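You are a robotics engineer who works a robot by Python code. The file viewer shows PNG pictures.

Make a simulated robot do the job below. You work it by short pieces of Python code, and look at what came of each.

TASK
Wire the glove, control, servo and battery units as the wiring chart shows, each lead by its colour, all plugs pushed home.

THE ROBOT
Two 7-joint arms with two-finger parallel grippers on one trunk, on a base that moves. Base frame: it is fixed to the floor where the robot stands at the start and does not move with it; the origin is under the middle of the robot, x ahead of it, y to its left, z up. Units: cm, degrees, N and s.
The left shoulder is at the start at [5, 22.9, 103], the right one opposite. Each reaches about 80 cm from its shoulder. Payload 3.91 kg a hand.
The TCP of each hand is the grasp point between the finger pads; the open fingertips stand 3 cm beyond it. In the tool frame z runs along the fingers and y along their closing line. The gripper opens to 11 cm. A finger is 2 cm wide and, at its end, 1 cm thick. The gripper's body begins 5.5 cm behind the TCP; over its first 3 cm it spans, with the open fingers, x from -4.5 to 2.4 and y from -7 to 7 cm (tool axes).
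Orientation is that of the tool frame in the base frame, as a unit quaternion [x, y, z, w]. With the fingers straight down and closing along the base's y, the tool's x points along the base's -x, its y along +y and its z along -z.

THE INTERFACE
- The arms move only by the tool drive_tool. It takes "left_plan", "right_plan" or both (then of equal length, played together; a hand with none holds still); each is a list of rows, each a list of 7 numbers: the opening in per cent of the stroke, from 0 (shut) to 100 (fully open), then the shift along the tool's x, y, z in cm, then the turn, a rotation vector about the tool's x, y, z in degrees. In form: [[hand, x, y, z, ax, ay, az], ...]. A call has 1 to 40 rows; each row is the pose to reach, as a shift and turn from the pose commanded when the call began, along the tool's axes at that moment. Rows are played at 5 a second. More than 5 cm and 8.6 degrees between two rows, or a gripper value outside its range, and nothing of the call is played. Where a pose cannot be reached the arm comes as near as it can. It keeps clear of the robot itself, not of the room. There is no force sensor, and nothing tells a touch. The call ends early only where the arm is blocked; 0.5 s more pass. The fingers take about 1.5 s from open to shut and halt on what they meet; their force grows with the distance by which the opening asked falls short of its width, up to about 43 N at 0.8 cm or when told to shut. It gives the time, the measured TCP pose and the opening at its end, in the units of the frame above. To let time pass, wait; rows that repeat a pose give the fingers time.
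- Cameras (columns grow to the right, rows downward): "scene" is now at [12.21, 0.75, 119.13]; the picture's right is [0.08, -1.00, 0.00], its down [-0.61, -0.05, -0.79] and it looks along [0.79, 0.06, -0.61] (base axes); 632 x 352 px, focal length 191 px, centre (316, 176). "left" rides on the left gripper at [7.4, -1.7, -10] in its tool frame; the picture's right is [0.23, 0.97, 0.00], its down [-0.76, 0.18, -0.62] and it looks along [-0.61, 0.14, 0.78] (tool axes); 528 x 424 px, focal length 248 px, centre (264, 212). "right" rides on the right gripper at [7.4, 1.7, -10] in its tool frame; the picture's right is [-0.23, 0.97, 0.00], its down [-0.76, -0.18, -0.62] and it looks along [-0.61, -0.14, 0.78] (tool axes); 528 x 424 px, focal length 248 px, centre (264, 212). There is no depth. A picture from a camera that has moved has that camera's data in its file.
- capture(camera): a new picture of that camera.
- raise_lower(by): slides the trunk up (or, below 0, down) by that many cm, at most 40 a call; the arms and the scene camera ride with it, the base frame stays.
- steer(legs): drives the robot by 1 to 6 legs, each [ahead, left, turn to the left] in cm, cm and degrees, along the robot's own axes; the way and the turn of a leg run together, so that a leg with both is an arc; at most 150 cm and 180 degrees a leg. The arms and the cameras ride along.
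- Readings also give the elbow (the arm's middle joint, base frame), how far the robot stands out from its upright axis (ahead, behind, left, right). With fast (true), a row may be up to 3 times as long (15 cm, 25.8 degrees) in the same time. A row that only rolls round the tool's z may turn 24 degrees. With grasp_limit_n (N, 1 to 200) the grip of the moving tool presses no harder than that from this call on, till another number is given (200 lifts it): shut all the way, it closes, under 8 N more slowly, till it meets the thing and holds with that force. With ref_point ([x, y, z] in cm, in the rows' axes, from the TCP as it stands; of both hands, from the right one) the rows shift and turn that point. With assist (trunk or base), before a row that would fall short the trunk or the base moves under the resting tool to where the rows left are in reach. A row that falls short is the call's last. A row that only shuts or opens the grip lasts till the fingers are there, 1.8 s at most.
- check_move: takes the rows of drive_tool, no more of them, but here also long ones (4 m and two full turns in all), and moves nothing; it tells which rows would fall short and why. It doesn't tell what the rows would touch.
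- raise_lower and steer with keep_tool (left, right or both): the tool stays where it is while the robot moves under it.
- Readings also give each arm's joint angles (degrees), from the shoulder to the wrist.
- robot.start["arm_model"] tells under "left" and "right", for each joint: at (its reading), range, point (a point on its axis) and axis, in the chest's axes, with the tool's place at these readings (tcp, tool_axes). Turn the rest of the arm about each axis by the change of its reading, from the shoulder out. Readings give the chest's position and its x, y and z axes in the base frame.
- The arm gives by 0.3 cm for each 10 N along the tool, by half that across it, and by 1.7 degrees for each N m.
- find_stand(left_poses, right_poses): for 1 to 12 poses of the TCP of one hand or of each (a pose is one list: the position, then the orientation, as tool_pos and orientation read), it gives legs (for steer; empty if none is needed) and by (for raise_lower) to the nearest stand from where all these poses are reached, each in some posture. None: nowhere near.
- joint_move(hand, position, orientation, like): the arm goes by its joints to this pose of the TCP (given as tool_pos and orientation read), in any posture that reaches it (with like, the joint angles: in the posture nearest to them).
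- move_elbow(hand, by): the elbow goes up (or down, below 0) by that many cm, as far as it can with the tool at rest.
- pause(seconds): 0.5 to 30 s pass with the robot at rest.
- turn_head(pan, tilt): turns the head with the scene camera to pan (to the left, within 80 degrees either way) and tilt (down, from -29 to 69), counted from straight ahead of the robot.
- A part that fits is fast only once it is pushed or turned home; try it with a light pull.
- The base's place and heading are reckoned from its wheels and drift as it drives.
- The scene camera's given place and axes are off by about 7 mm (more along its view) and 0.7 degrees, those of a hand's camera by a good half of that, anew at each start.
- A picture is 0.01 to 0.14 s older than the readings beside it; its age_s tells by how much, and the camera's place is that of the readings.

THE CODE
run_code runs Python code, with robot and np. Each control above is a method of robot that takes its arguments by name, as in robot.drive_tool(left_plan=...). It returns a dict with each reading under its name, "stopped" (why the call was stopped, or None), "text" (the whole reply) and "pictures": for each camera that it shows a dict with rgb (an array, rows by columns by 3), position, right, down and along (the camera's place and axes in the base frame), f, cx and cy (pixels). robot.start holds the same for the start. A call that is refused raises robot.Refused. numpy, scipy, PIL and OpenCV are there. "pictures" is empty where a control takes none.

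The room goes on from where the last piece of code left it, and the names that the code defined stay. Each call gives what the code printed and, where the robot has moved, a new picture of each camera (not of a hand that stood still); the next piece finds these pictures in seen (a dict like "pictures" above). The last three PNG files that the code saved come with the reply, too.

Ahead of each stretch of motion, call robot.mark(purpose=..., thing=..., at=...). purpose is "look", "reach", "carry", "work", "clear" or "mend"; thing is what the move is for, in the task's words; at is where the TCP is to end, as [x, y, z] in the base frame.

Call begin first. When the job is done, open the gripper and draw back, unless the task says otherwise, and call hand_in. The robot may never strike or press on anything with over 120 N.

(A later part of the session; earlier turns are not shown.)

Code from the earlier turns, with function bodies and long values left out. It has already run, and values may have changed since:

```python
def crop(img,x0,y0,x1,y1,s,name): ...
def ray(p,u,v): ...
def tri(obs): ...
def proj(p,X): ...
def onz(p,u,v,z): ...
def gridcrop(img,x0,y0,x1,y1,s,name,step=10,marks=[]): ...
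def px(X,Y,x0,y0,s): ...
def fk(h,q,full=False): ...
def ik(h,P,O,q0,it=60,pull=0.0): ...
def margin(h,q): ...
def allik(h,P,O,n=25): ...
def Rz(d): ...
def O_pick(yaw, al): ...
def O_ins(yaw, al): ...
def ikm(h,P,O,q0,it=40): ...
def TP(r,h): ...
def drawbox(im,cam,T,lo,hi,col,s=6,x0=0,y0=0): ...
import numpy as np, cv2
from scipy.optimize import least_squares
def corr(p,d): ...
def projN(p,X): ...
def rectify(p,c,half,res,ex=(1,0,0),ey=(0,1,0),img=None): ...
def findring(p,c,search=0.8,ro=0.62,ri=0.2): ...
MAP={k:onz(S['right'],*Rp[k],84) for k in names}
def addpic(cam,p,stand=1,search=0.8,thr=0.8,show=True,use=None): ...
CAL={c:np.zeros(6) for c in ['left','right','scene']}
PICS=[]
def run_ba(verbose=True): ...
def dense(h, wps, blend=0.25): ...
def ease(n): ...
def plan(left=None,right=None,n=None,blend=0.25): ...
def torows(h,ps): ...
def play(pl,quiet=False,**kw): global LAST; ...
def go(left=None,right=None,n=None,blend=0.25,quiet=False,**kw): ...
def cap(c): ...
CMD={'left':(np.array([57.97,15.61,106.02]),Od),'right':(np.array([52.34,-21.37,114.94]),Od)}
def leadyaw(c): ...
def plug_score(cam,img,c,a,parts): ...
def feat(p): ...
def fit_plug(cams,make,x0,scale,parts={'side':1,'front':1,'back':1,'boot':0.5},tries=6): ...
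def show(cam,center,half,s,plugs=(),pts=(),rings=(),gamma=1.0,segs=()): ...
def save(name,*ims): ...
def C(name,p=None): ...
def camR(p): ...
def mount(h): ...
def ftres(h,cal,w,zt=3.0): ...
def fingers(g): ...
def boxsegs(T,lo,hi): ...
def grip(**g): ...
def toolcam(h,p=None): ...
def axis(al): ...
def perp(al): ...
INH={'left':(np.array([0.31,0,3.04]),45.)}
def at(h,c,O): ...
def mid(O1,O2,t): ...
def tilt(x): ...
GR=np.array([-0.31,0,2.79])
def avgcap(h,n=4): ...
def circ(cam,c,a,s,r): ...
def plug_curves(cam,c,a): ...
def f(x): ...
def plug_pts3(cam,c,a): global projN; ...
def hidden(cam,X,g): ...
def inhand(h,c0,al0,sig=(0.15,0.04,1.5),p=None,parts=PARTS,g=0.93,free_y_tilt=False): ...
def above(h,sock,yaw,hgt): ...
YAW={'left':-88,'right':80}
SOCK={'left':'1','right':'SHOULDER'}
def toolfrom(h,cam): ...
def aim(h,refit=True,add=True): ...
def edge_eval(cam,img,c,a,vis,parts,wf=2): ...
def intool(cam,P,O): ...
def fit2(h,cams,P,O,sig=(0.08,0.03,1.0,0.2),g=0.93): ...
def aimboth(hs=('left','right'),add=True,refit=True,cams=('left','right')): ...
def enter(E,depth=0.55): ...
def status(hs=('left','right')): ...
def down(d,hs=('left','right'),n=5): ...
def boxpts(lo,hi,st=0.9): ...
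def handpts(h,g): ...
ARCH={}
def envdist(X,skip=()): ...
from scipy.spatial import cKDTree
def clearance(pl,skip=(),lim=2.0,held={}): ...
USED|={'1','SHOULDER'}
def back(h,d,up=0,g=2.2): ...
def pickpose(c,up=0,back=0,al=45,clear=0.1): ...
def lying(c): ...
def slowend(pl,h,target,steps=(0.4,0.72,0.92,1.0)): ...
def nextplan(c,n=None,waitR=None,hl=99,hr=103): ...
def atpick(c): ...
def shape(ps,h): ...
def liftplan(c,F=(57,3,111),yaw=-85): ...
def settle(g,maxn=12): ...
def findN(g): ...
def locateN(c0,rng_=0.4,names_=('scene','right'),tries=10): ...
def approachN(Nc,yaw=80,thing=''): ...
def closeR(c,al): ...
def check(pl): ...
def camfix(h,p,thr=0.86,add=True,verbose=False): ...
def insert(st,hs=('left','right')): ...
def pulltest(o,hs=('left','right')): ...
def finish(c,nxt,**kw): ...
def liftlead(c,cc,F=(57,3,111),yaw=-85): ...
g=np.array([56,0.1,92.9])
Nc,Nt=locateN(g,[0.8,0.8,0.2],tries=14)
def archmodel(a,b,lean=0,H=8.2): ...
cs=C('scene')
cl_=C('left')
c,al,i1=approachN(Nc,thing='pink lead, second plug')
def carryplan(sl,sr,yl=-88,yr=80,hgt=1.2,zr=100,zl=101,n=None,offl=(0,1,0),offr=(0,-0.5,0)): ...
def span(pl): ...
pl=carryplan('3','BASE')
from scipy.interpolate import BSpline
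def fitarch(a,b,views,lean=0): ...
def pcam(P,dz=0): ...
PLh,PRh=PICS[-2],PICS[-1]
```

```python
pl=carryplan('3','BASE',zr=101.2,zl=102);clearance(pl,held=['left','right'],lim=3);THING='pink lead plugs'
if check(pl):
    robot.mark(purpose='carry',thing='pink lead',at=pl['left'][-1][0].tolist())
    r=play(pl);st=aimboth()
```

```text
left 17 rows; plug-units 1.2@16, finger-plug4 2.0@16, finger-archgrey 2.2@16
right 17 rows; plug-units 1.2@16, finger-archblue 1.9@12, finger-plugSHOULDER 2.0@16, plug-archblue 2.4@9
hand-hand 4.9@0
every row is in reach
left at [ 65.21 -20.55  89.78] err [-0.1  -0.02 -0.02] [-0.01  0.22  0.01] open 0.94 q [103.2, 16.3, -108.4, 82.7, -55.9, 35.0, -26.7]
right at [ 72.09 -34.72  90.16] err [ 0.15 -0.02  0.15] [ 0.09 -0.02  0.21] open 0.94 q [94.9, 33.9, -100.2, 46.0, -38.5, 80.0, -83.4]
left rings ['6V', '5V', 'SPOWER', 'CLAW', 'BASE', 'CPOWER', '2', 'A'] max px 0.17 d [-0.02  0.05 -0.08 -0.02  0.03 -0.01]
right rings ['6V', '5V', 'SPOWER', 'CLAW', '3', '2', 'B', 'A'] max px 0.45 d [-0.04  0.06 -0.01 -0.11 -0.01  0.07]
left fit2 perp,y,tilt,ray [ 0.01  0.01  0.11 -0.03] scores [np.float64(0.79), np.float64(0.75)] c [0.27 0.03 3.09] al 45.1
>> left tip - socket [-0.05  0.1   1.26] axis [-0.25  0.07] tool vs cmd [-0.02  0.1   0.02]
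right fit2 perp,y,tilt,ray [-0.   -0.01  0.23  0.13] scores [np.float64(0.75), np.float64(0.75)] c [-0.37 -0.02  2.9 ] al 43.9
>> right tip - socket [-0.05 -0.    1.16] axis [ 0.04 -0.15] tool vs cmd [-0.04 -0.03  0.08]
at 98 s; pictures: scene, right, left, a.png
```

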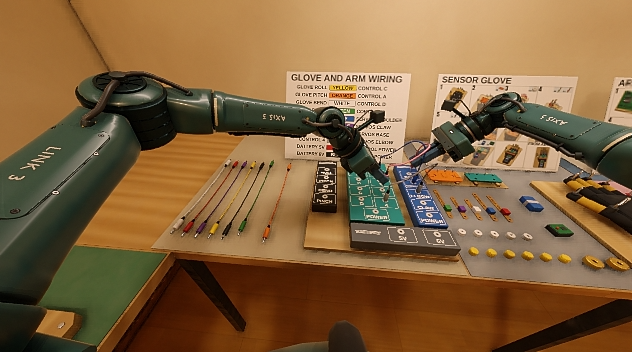

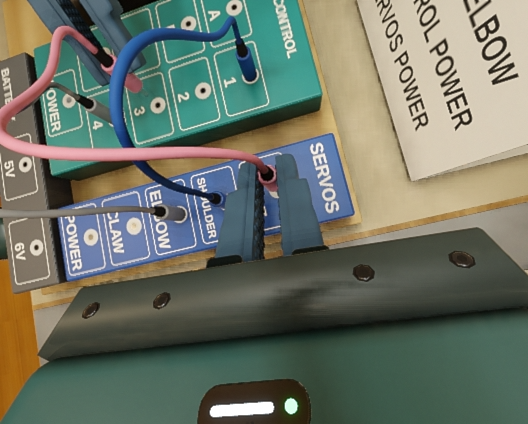

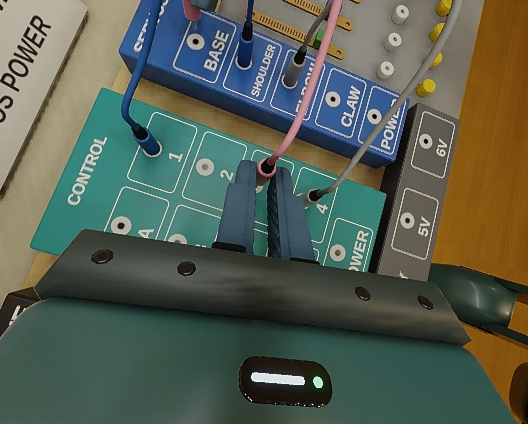

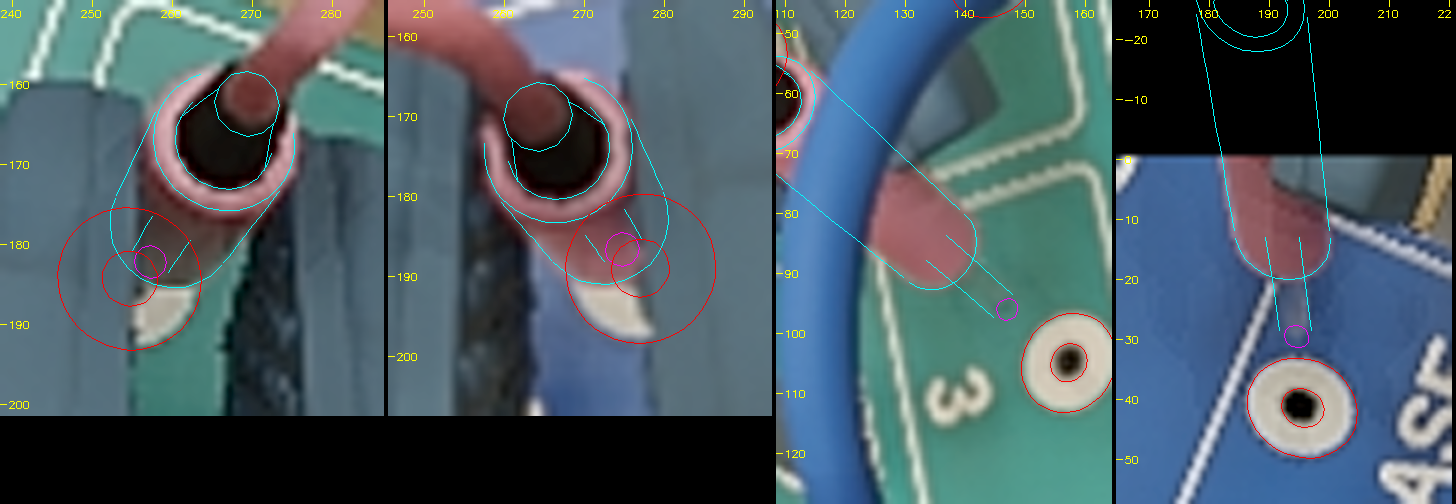

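```python
o=insert(st)
```

```text
left at [ 65.22 -20.63  88.06] err [-0.13  0.    0.07] [-0.19  0.25  0.09] open 0.94 q [101.3, 16.0, -109.0, 82.3, -56.8, 33.5, -27.4]
right at [ 71.97 -34.63  88.44] err [-0.02  0.07  0.14] [ 0.02 -0.36 -0.02] open 0.94 q [93.1, 33.8, -100.0, 45.8, -38.7, 78.9, -84.6]
>> left tip - socket [-0.01 -0.02 -0.42] tool vs cmd [-0.04  0.1   0.15]
>> right tip - socket [-0.    0.06 -0.41] tool vs cmd [-0.05  0.02  0.22]
left at [ 65.36 -20.68  86.94] err [ 0.01 -0.05  0.67] [-0.95 -0.17  0.17] open 0.94 q [99.8, 16.1, -109.3, 82.3, -57.7, 31.9, -27.9]
right at [ 72.   -34.62  87.59] err [0.01 0.08 1.01] [ 0.57 -0.79 -0.17] open 0.94 q [91.6, 33.8, -99.5, 45.3, -38.6, 78.1, -85.9]
>> left tip - socket [ 0.01 -0.04 -1.45] tool vs cmd [-0.05  0.13  0.8 ]
>> right tip - socket [ 0.    0.03 -1.41] tool vs cmd [-0.1  -0.03  0.92]
at 101 s; pictures: scene, right, left, a.png
```

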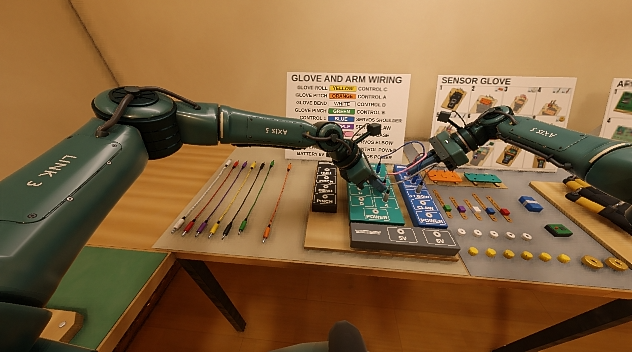

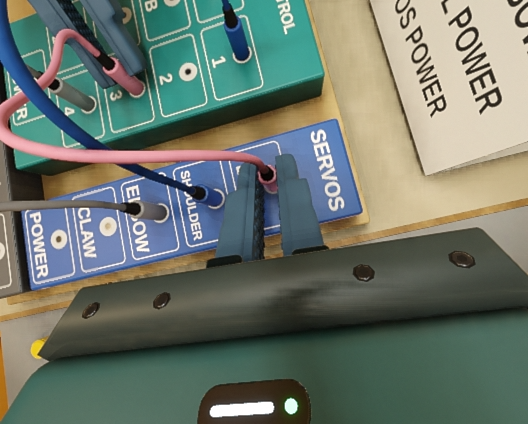

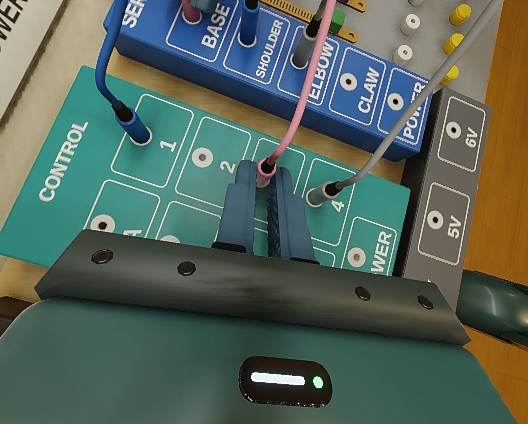

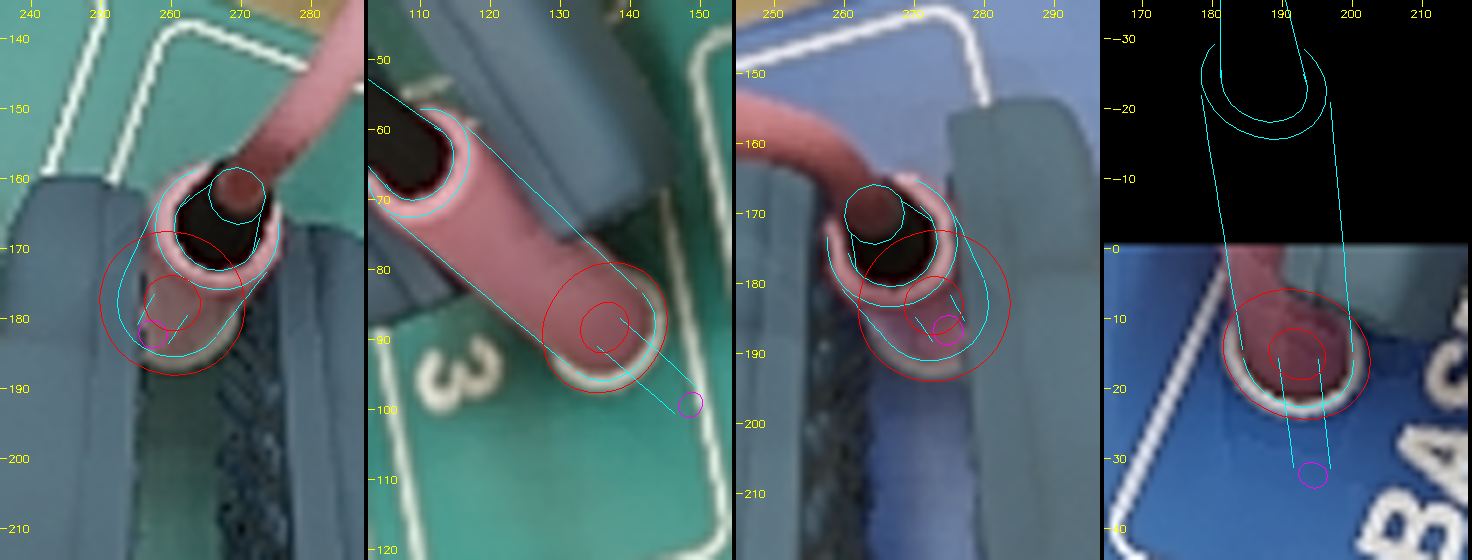

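```python
lying('purple')
if pulltest(o): cc=finish('pink','purple')
```

```text
purple far plug off by [-0.07  0.08] 0.78
left at [ 65.39 -20.72  86.97] err [ 0.04 -0.09 -0.27] [-0.34  0.18 -0.06] open 0.94 q [100.2, 16.0, -109.2, 82.3, -57.5, 32.7, -27.8]
right at [ 72.04 -34.59  87.61] err [0.05 0.11 0.06] [ 0.18 -0.22  0.04] open 0.94 q [92.0, 33.7, -99.6, 45.6, -39.1, 78.4, -85.2]
>> left tip - socket [ 0.   -0.02 -1.44] tool vs cmd [-0.02  0.1  -0.13]
>> right tip - socket [ 0.01  0.04 -1.4 ] tool vs cmd [-0.05  0.01 -0.02]
left open 2.16 None
right open 2.25 None
left 25 rows; finger-table 0.1@24, finger-plug3 0.5@0, finger-archpink 1.1@0, finger-units 1.2@0, finger-plug4 1.4@0, finger-archgrey 1.7@0
right 25 rows; finger-plugBASE 0.5@0, finger-archpink 0.9@0, finger-units 1.2@0, finger-plugSHOULDER 1.2@0, finger-archblue 1.3@0
hand-hand 9.7@0
every row is in reach
left at [81.48 19.81 82.81] err [-0.04 -0.02  0.11] [-0.13  0.04  0.32] open 2.18 q [105.3, 54.7, -123.8, 93.0, -125.2, 38.8, -114.9]
right at [ 56.94 -14.95 104.  ] err [-0.06  0.05  0.  ] [-0.22  0.02  0.14] open 2.98 q [118.6, 43.1, -99.8, 103.2, -43.6, 56.4, -35.1]
left perp,y,tilt,ytilt [ 0.04  0.11 -0.05 -0.16] score 0.64 c [0.3  0.11 3.04] al 44.9
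expected [0.28 0.   3.02]
at 109 s; pictures: scene, right, left, a.png
```

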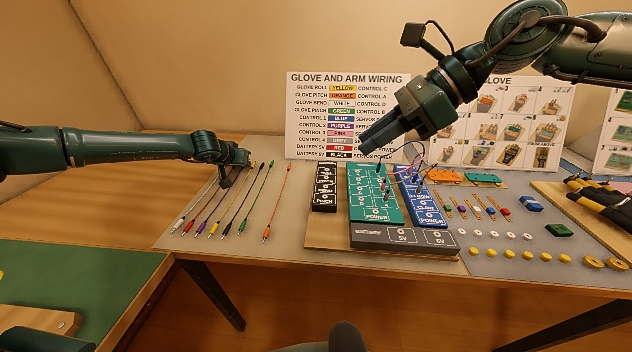

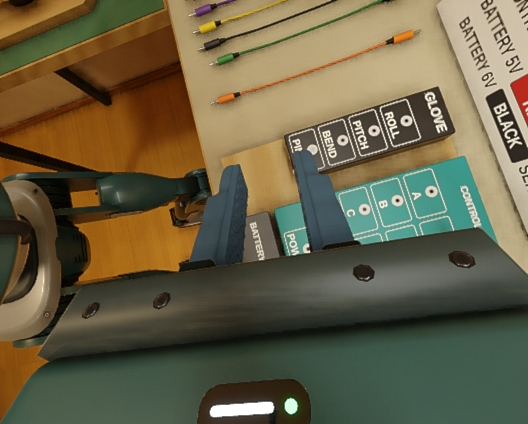

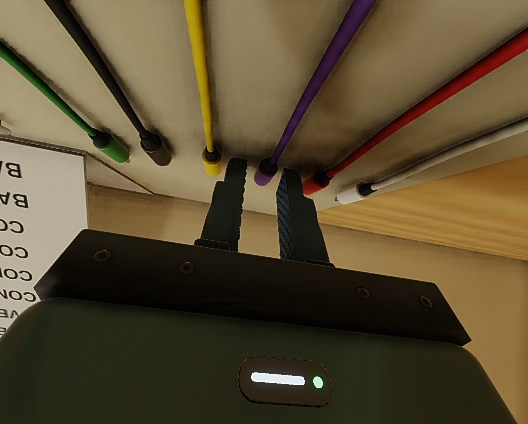

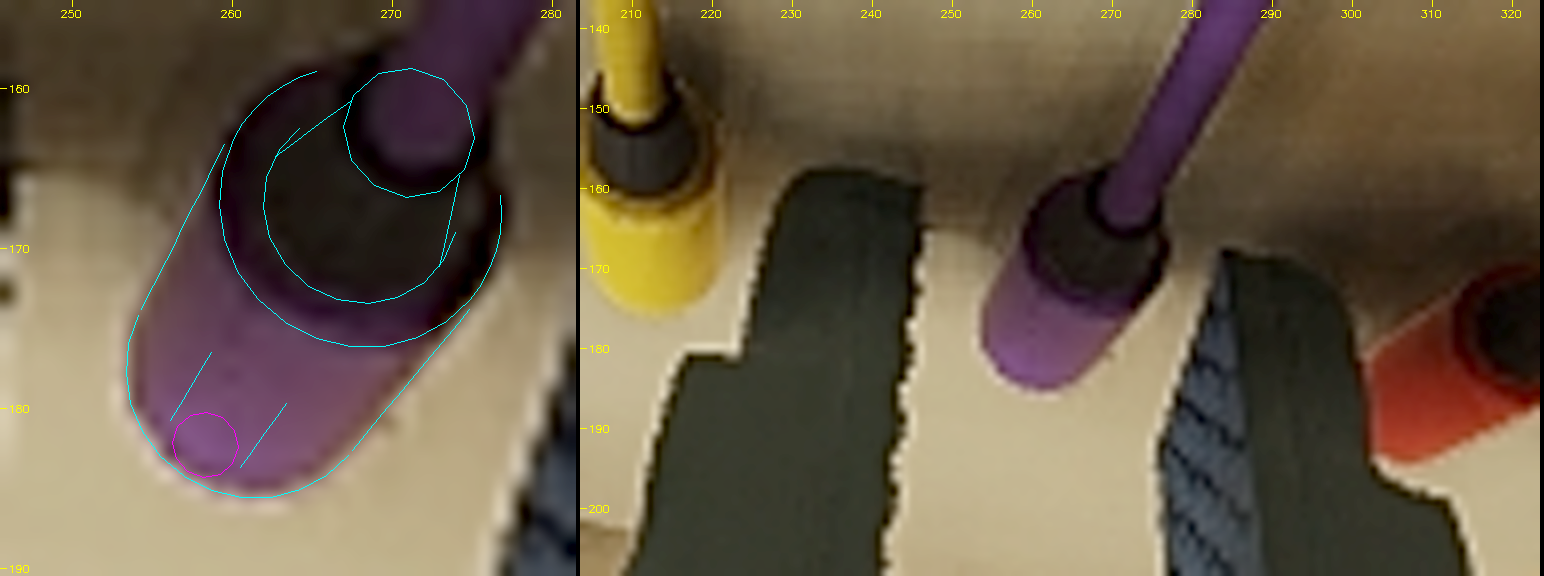

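```python
def liftplan(c,F=(57,3,111),yaw=-85):
    P,O=CMD['left'];OL=O_ins(yaw,45);N=MAP['N'+c];F=np.array(F,float);O2,O3=mid(O,OL,0.5),mid(O,OL,0.85)
    wl=[(P+[-1.5,0.3,5],O,0,2),(at('left',[N[0]+10,N[1]+2,96],O2),O2,0),(at('left',[N[0]+1,N[1]+3,100],O3),O3,0)]
    if abs(N[1]+3-F[1])>5: wl.append((at('left',[N[0]+0.5,N[1]+2,106],OL),OL,0,2.5))
    wl.append((at('left',F,OL),OL,0,4))
    pl=plan(left=wl,blend=0.4);pl['left']=shape(pl['left'],'left');return pl
liftlead('purple',cc)
```

```text
left open 0.93 None
left 31 rows; finger-table 0.1@0, plug-table 0.5@0
hand-hand 16.8@30
every row is in reach
left at [ 56.95   5.39 112.98] err [ 0.14  0.   -0.04] [ 0.05 -0.09 -0.13] open 0.92 q [139.0, 59.7, -105.5, 107.1, -38.9, 67.9, -26.5]
at 116 s; pictures: scene, left
```

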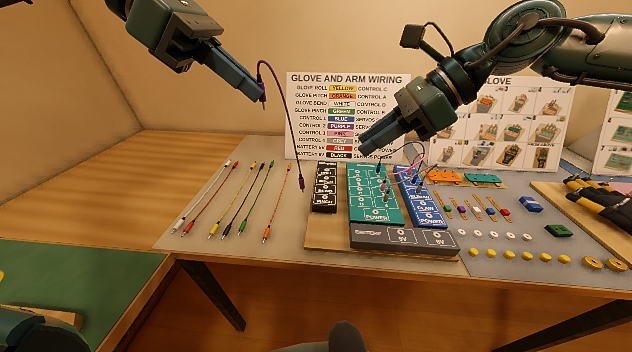

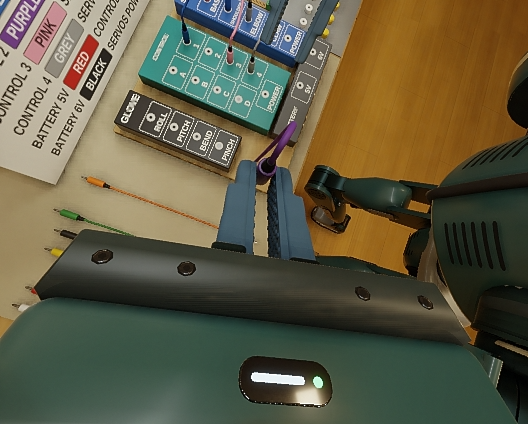

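```python
g=np.array([56,0.1,92.9]);settle(g,20);Nc,Nt=locateN(g,[0.8,0.8,0.2],tries=14)
cs=C('scene',avgcap('scene',3));cl_=C('left')
vs=lambda k:[MAP[k],MAP[k]+[0,0,14]]
save('b.png',show(cs,(405,175),(50,45),9,segs=[vs('2'),vs('CLAW')]),show(cl_,(230,40),(70,50),5))
```

```text
motion [22. 13.  6. 11.  4.  3.]
N [56.68  1.16 93.32] tilt [-2.    1.94] score 0.33
at 116 s; pictures: a.png, b.png
```

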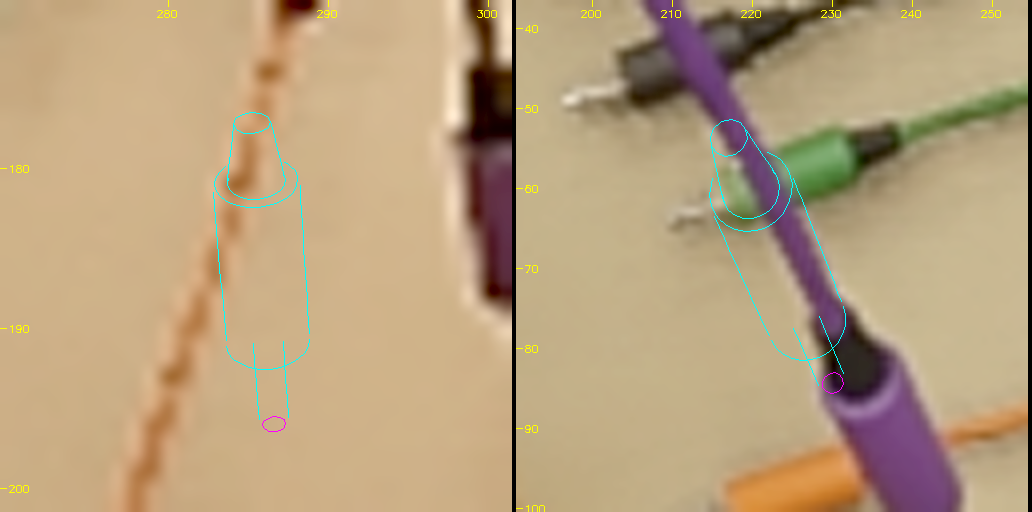

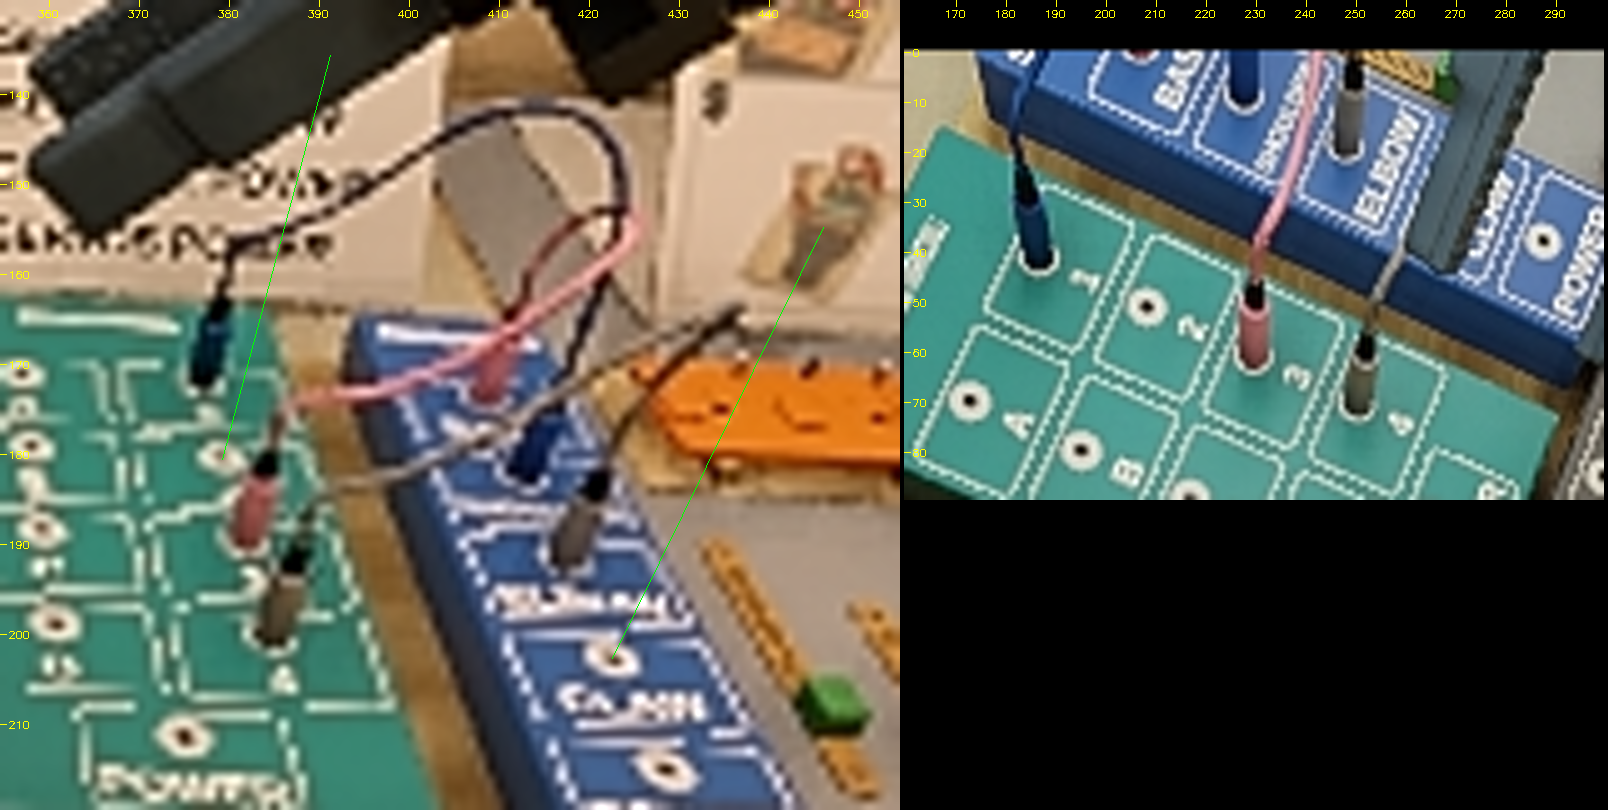

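```python
a0=C('right');b0=C('scene')
robot.pause(seconds=1.0)
g,_=tri([(b0,301.5,183),(a0,238,93)]);print(g,_)
settle(g,25)
a1=C('right');b1=C('scene')
save('a.png',show(b0,(290,160),(30,45),6),show(b1,(290,160),(30,45),6),show(a0,(225,80),45,5),show(a1,(225,80),45,5))
```

```text
[57.16 -2.02 93.58] [0.05, 0.05]
motion [149. 148. 147. 122.   2.   5.]
at 119 s; pictures: scene, a.png
```

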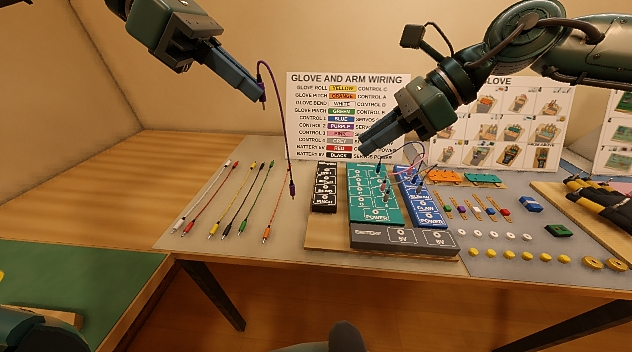

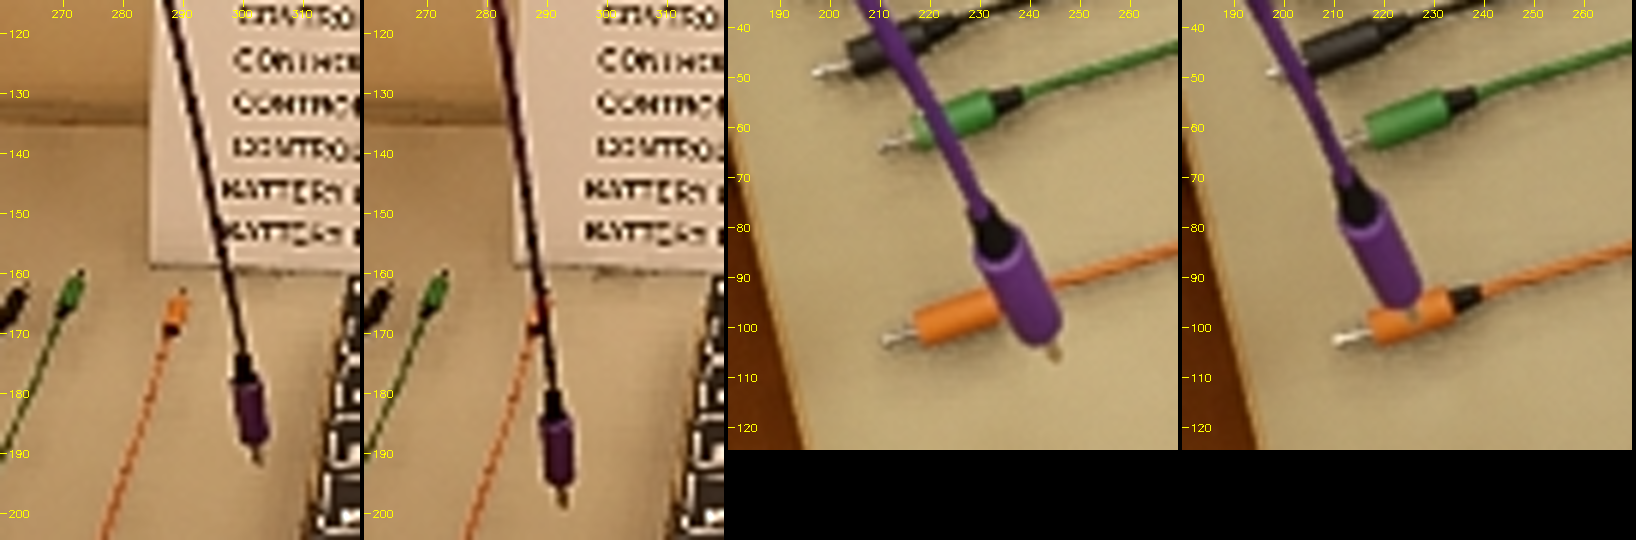

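```python
Nc,Nt=locateN([56,0,92.9],[0.5,0.5,0.2]);Nc=(Nc+[55.95,0.1,92.9])/2
def closeR(c,al):
    grip(right=0);c=c*[1,0,1]
    c,al,im=inhand('right',c,(al+44)/2,sig=(0.15,0.03,1.0));INH['right']=(c,al);return im
c,al,i1=approachN(Nc,thing='purple lead, second plug')
if np.linalg.norm(c-GR)<0.5: i2=closeR(c,al);save('a.png',i1,i2)
else: save('a.png',i1)
def archlike(a,b):
    # shape of the traced blue/grey leads, mapped onto a new pair of sockets
    X=ARCH['blue']-MAP['1'];d0=MAP['SHOULDER']-MAP['1'];d=MAP[b]-MAP[a];u0=d0/np.linalg.norm(d0);s=X@u0/np.linalg.norm(d0)
    return MAP[a]+np.outer(s,d)+np.outer(X[:,2],[0,0,1])
ARCH['pink']=archlike('3','BASE')
SOCK.update(left='2',right='CLAW')
PL_,OL=above('left','2',-92,1.2);PR_,OR=above('right','CLAW',80,1.2);P0,O0=CMD['left'];P1,O1=CMD['right']
topL=PL_+[0,1.5,14];topR=PR_+[-2,-4,13.2];w1=P1+0.3*(topR-P1);w1[2]=topR[2]
wl=[(P0+0.3*(topL-P0),mid(O0,OL,0.3),0,3),(topL,OL,0,7),(PL_+[0,0.5,3.5],OL,0,3.5),(PL_+[0,0,1],OL,0,2),(PL_,OL,0,1.2)]
wr=[(w1,OR,0,3),(topR,OR,0,7),(PR_+[-1.8,-3.5,3],OR,0,3.5),(PR_+[-0.2,-0.4,0.7],OR,0,2),(PR_,OR,0,1.2)]
pl=plan(left=wl,right=wr,blend=0.5);clearance(pl,held=['left','right'],lim=3);check(pl);span(pl)
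```

```text
N [55.71 -0.12 93.29] tilt [-2.    0.16] score 0.82
right 9 rows; 
hand-hand 5.2@8
right at [55.37 -1.72 95.32] err [-0.16  0.02  0.03] [-0.02  0.08 -0.15] open 2.98 q [115.3, 23.5, -108.1, 107.6, -54.4, 33.2, -21.2]
right perp,y,tilt,ytilt [ 0.13  0.03  0.11 -1.92] score 0.81 c [-0.21  0.03  2.88] al 44.1
right open 0.91 None
right perp,y,tilt,ytilt [ 0.    0.01 -0.17  0.14] score 0.67 c [-0.21  0.01  2.88] al 43.9
left 19 rows; plug-units 1.2@18, finger-archpink 1.6@15, finger-plug3 2.0@18, finger-plug1 2.0@18, finger-archblue 2.2@16, plug-archpink 2.9@16
right 19 rows; plug-units 1.2@18, finger-archgrey 1.8@18, finger-plugELBOW 2.0@18
hand-hand 5.2@0
every row is in reach
plug distance [17. 15. 12. 11. 11. 11. 12. 13. 15. 16. 17. 17. 17. 17. 16. 14. 13. 12. 12.]
at 123 s; pictures: scene, right, a.png
```

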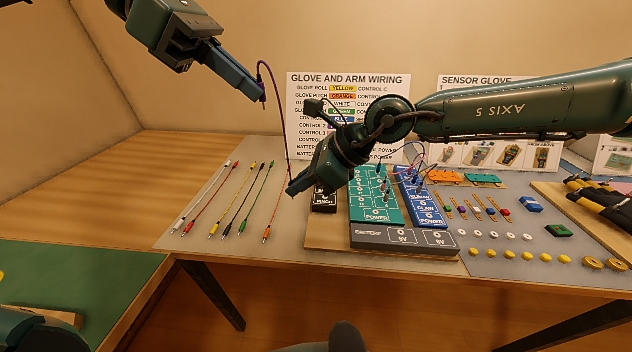

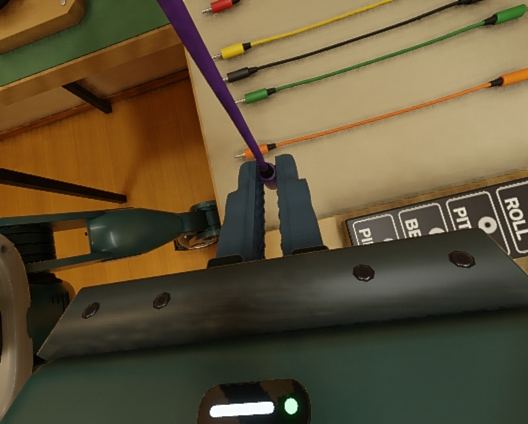

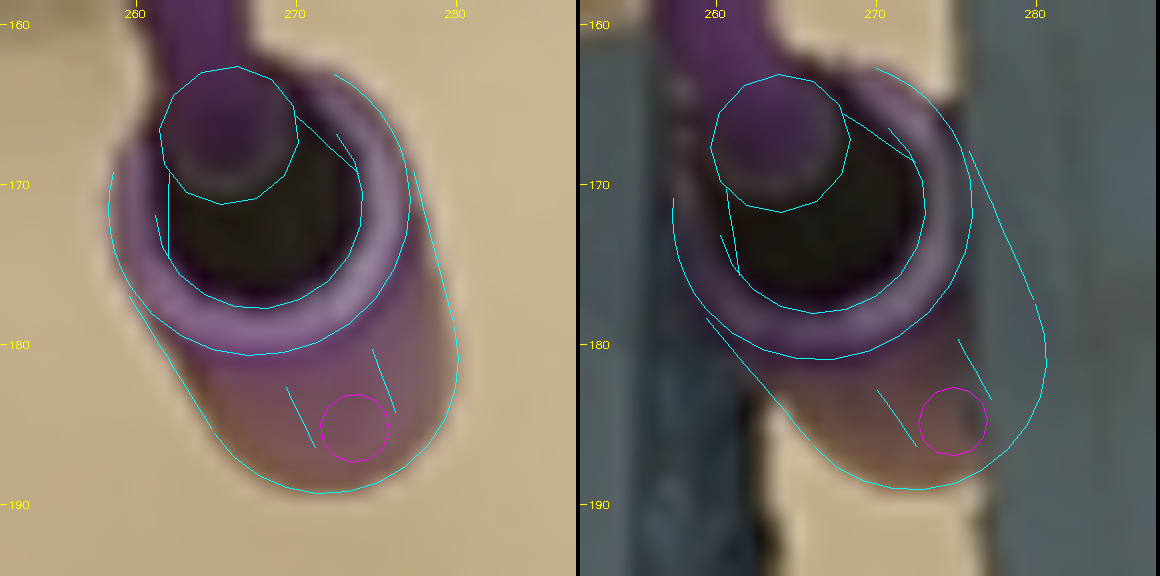

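```python
topL=PL_+[0,0.5,14];topR=PR_+[-1.7,-3,13.2];w1=P1+0.3*(topR-P1);w1[2]=topR[2]
wl=[(P0+0.3*(topL-P0),mid(O0,OL,0.3),0,3),(topL,OL,0,7),(PL_+[0,0,5],OL,0,4),(PL_+[0,0,1.5],OL,0,2),(PL_,OL,0,1.5)]
wr=[(w1,OR,0,3),(topR,OR,0,7),(PR_+[-1.4,-2.2,3.5],OR,0,4),(PR_+[-0.2,-0.3,0.9],OR,0,2),(PR_,OR,0,1.5)]
pl=plan(left=wl,right=wr,blend=0.5);clearance(pl,held=['left','right'],lim=3);span(pl);THING='purple lead plugs'
if check(pl):
    robot.mark(purpose='carry',thing='purple lead',at=pl['left'][-1][0].tolist())
    r=play(pl);st=aimboth()
```

```text
left 20 rows; plug-units 1.2@19, finger-archpink 1.5@16, finger-plug3 2.0@19, finger-plug1 2.0@19, finger-archblue 2.1@17, plug-archpink 2.9@17
right 20 rows; plug-units 1.2@19, finger-archgrey 1.8@19, finger-plugELBOW 2.0@19
hand-hand 5.1@0
plug distance [17. 15. 12. 10. 10. 11. 11. 12. 13. 14. 15. 16. 15. 15. 15. 14. 13. 13. 12. 12.]
every row is in reach
left at [ 69.38 -21.    89.76] err [-0.05 -0.04 -0.04] [0.07 0.07 0.04] open 0.92 q [100.7, 11.9, -107.9, 67.5, -43.5, 43.0, -45.1]
right at [ 60.01 -33.52  90.  ] err [-0.03 -0.04 -0.  ] [-0.02  0.24 -0.14] open 0.91 q [101.5, 58.5, -104.8, 89.0, -42.8, 66.5, -70.9]
left rings ['6V', '5V', 'SPOWER', 'CPOWER'] max px 0.12 d [ 0.    0.05 -0.07 -0.02  0.06  0.03]
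right rings ['6V', '5V'] max px 0.1 d [ 0.   -0.05 -0.02  0.04 -0.    0.03]
left fit2 perp,y,tilt,ray [ 0.05  0.02 -0.28 -0.27] scores [np.float64(0.79), np.float64(0.81)] c [0.43 0.02 2.92] al 44.7
>> left tip - socket [-0.06  0.17  1.44] axis [-0.21 -0.33] tool vs cmd [-0.05  0.16 -0.02]
right fit2 perp,y,tilt,ray [ 0.01 -0.01  0.41 -0.03] scores [np.float64(0.56), np.float64(0.63)] c [-0.19  0.01  2.87] al 44.3
>> right tip - socket [-0.08 -0.    1.24] axis [-0.34 -0.36] tool vs cmd [-0.06  0.    0.01]
at 127 s; pictures: scene, right, left, a.png
```

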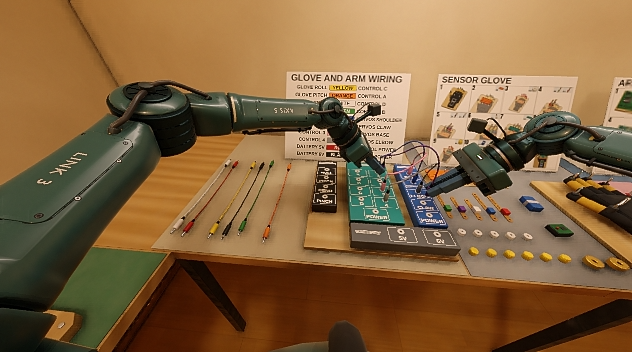

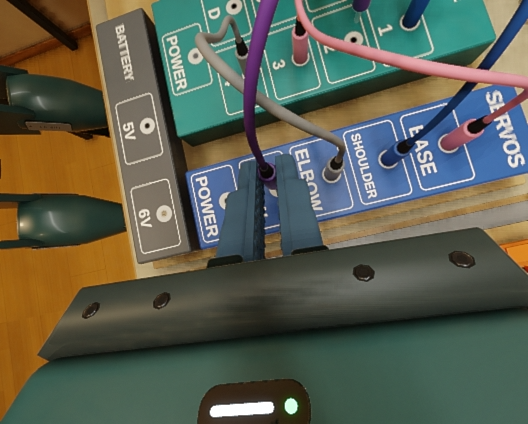

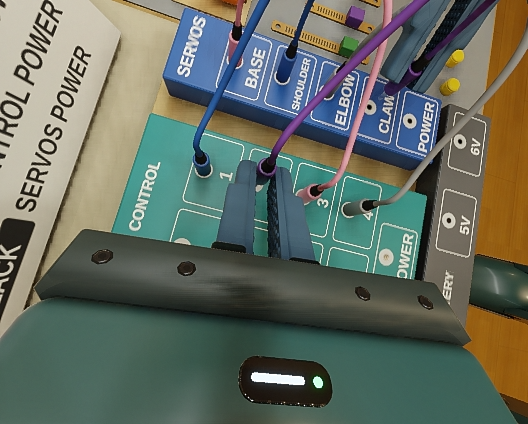

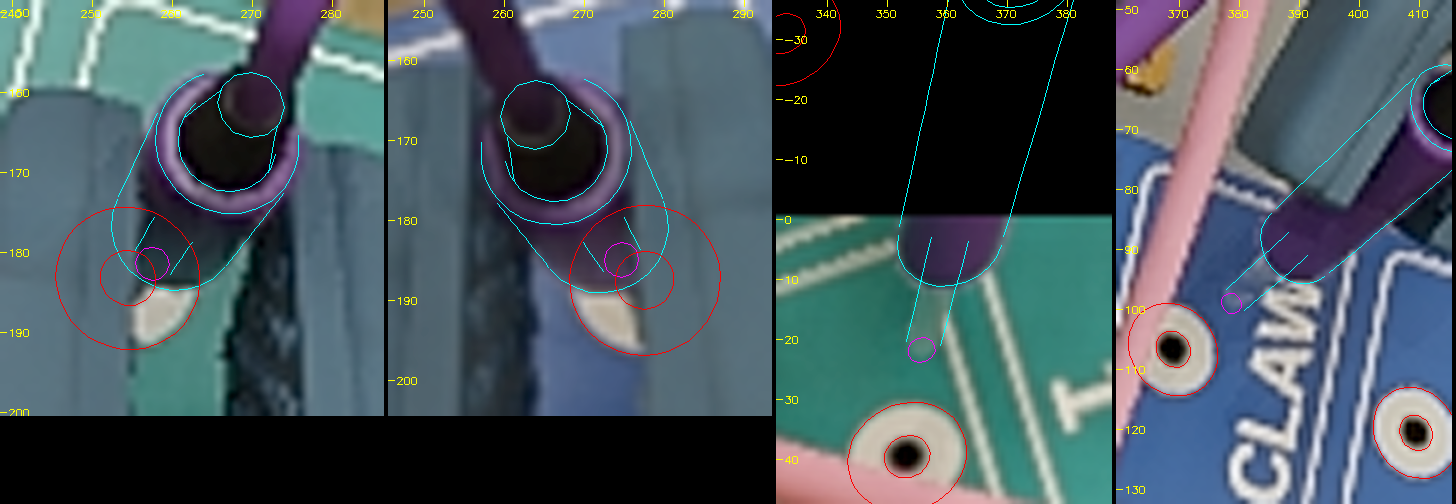

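```python
o=insert(st)
```

```text
left at [ 69.45 -21.02  88.02] err [-0.04  0.11  0.22] [-0.    0.05  0.22] open 0.92 q [98.5, 11.4, -108.2, 66.9, -44.2, 41.7, -46.0]
right at [ 60.06 -33.3   88.44] err [-0.06  0.18  0.23] [ 0.13 -0.11 -0.18] open 0.91 q [99.4, 58.5, -104.8, 88.9, -43.2, 64.9, -72.4]
>> left tip - socket [ 0.02 -0.02 -0.31] tool vs cmd [-0.05  0.14  0.22]
>> right tip - socket [-0.    0.03 -0.34] tool vs cmd [-0.09  0.03  0.22]
left at [ 69.31 -20.96  86.87] err [-0.18  0.17  0.79] [-0.88 -0.14  0.14] open 0.92 q [98.0, 11.3, -109.5, 66.9, -42.3, 39.9, -48.0]
right at [ 60.06 -33.38  87.3 ] err [-0.06  0.1   0.81] [ 0.45 -0.25 -0.32] open 0.91 q [97.8, 58.5, -104.6, 88.5, -43.0, 64.0, -73.6]
>> left tip - socket [ 0.04 -0.01 -1.32] tool vs cmd [-0.05  0.2   0.9 ]
>> right tip - socket [-0.    0.03 -1.39] tool vs cmd [-0.1  -0.01  0.88]
at 130 s; pictures: scene, right, left, a.png
```

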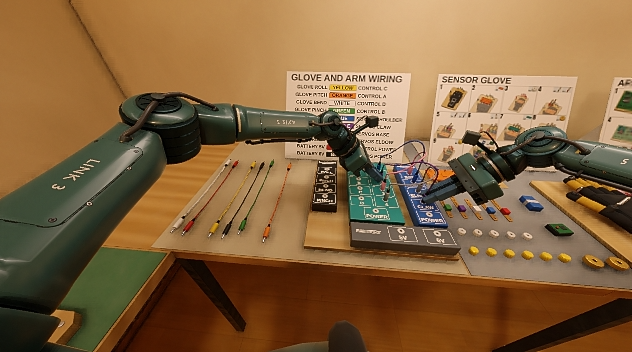

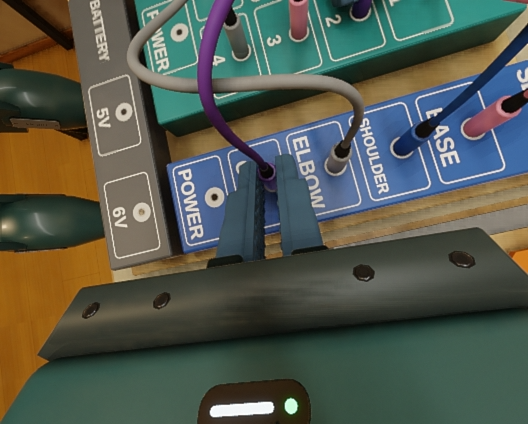

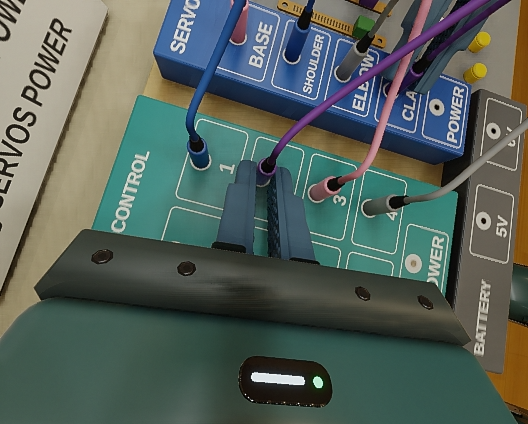

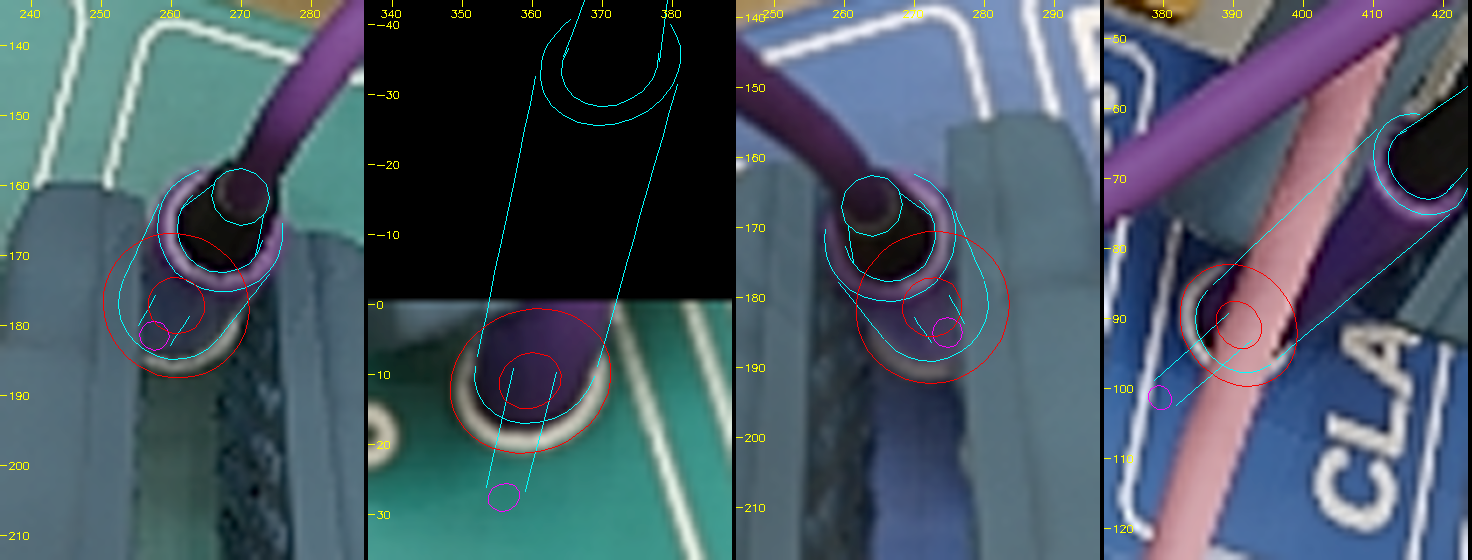

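```python
o['left'][2]-=0.0
def pulltest(o,hs=('left','right')):
    robot.mark(purpose='work',thing=THING+' (light pull)',at=(CMD[hs[0]][0]+[0,0,1.0]).tolist())
    down(-1.02,hs,n=4);o2=status(hs)
    return all(o2[h][2]-o[h][2]<0.06 and o2[h][2]<-1.27 for h in hs)
held=pulltest(o);print('held',held)
USED.update(SOCK.values());ARCH['purple']=archlike('2','CLAW')
keep=dict(INH);INH['left']=(np.array([0.27,0.02,3.09]),45.);INH['right']=(GR.copy(),44.)
for sl,sr in [('PITCH','A'),('PINCH','B'),('ROLL','C'),('BEND','D')]:
    for yl,yr in [(-65,-14),(-85,-14),(-85,-20),(-100,-20)]:
        print(sl,sr,yl,yr,end=' | ')
        pl={h:[above(h,s,y,-1.4)+(2.2,)] for h,s,y in (('left',sl,yl),('right',sr,yr))}
        best=[]
        for n,X in handpts('right',2.2).items():
            best+=[(d,n,k) for k,d in envdist(pl['right'][0][0]+X@pl['right'][0][1].T).items() if k not in('units',)]
        Xs={h:pl[h][0][0]+np.vstack(list(handpts(h,2.2).values()))@pl[h][0][1].T for h in pl}
        print([(round(float(d),1),n,k) for d,n,k in sorted(best)[:2]],'hand-hand',round(cKDTree(Xs['left']).query(Xs['right'])[0].min(),1))
INH.update(keep)
CH=np.array([14.91,-2.95,102.96]);HD=-9.93
def ikw(h,P,O,q0): return ikm(h,Rz(-HD)@(np.array(P)-CH),Rz(-HD)@O,q0)
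for nm,P,O in [('wait',(52,-12,103),O_ins(35,45)),('ho20',(54,-0.6,95),O_ins(20,45)),('ho35',(54,-0.6,95),O_ins(35,45)),('ho20b',(58,-2,95),O_ins(20,45)),('A',(72,-17.5,87.3),O_ins(-18,44)),('D',(60,-16,87.3),O_ins(-18,44))]:
    q,e=ikw('right',P,O,LAST['right_joint angles']);print(nm,round(e,2),np.round(q),round(margin('right',q)),np.round(Rz(HD)@fk('right',q,True)[2][3]+CH))
```

```text
left at [ 69.41 -21.09  86.82] err [-0.08  0.04 -0.28] [0.11 0.25 0.06] open 0.92 q [98.5, 11.0, -109.6, 66.6, -42.4, 41.0, -47.5]
right at [ 60.1  -33.35  87.32] err [-0.02  0.13 -0.19] [-0.13  0.2  -0.24] open 0.91 q [98.3, 58.4, -104.6, 88.8, -43.6, 64.5, -72.6]
>> left tip - socket [ 0.   -0.03 -1.37] tool vs cmd [-0.04  0.11 -0.14]
>> right tip - socket [-0.01  0.03 -1.4 ] tool vs cmd [-0.06  0.03 -0.14]
held True
PITCH A -65 -14 | [(1.4, 'body', 'archpink'), (1.8, 'body', 'plug3')] hand-hand 2.7
PITCH A -85 -14 | [(1.4, 'body', 'archpink'), (1.8, 'body', 'plug3')] hand-hand 3.7
PITCH A -85 -20 | [(2.3, 'body', 'archpink'), (2.7, 'body', 'plug3')] hand-hand 2.8
PITCH A -100 -20 | [(2.3, 'body', 'archpink'), (2.7, 'body', 'plug3')] hand-hand 3.1
PINCH B -65 -14 | [(1.6, 'body', 'archgrey'), (1.8, 'body', 'plug4')] hand-hand 3.1
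PINCH B -85 -14 | [(1.6, 'body', 'archgrey'), (1.8, 'body', 'plug4')] hand-hand 3.4
PINCH B -85 -20 | [(2.5, 'body', 'archgrey'), (2.7, 'body', 'plug4')] hand-hand 3.0
PINCH B -100 -20 | [(2.5, 'body', 'archgrey'), (2.7, 'body', 'plug4')] hand-hand 2.8
ROLL C -65 -14 | [(3.0, 'finger', 'plug3'), (3.1, 'body', 'archgrey')] hand-hand 5.9
ROLL C -85 -14 | [(3.0, 'finger', 'plug3'), (3.1, 'body', 'archgrey')] hand-hand 8.0
ROLL C -85 -20 | [(3.2, 'finger', 'plug3'), (3.5, 'finger', 'plug4')] hand-hand 7.6
ROLL C -100 -20 | [(3.2, 'finger', 'plug3'), (3.5, 'finger', 'plug4')] hand-hand 8.4
BEND D -65 -14 | [(3.0, 'finger', 'plug4'), (3.4, 'finger', 'archgrey')] hand-hand 4.3
BEND D -85 -14 | [(3.0, 'finger', 'plug4'), (3.4, 'finger', 'archgrey')] hand-hand 6.5
BEND D -85 -20 | [(3.2, 'finger', 'plug4'), (3.6, 'finger', 'archgrey')] hand-hand 6.3
BEND D -100 -20 | [(3.2, 'finger', 'plug4'), (3.6, 'finger', 'archgrey')] hand-hand 6.7
wait 0.0 [120.  42. -90. 130. -95.  60.  53.] 14 [ 34. -49. 115.]
ho20 0.0 [ 114.   10.  -98.  121. -118.   71.   92.] 23 [ 43. -34. 115.]
ho35 0.0 [ 111.   16.  -97.  122. -117.   60.   75.] 22 [ 43. -38. 114.]
ho20b 0.0 [ 112.   13.  -99.  116. -118.   67.   84.] 28 [ 43. -36. 114.]
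A 0.0 [ 100.   17. -106.   91. -126.   74.   93.] 38 [ 44. -38. 108.]
D 0.0 [ 107.   20. -111.  118. -125.   84.  113.] 26 [ 43. -40. 111.]
at 132 s; pictures: scene, a.png
```

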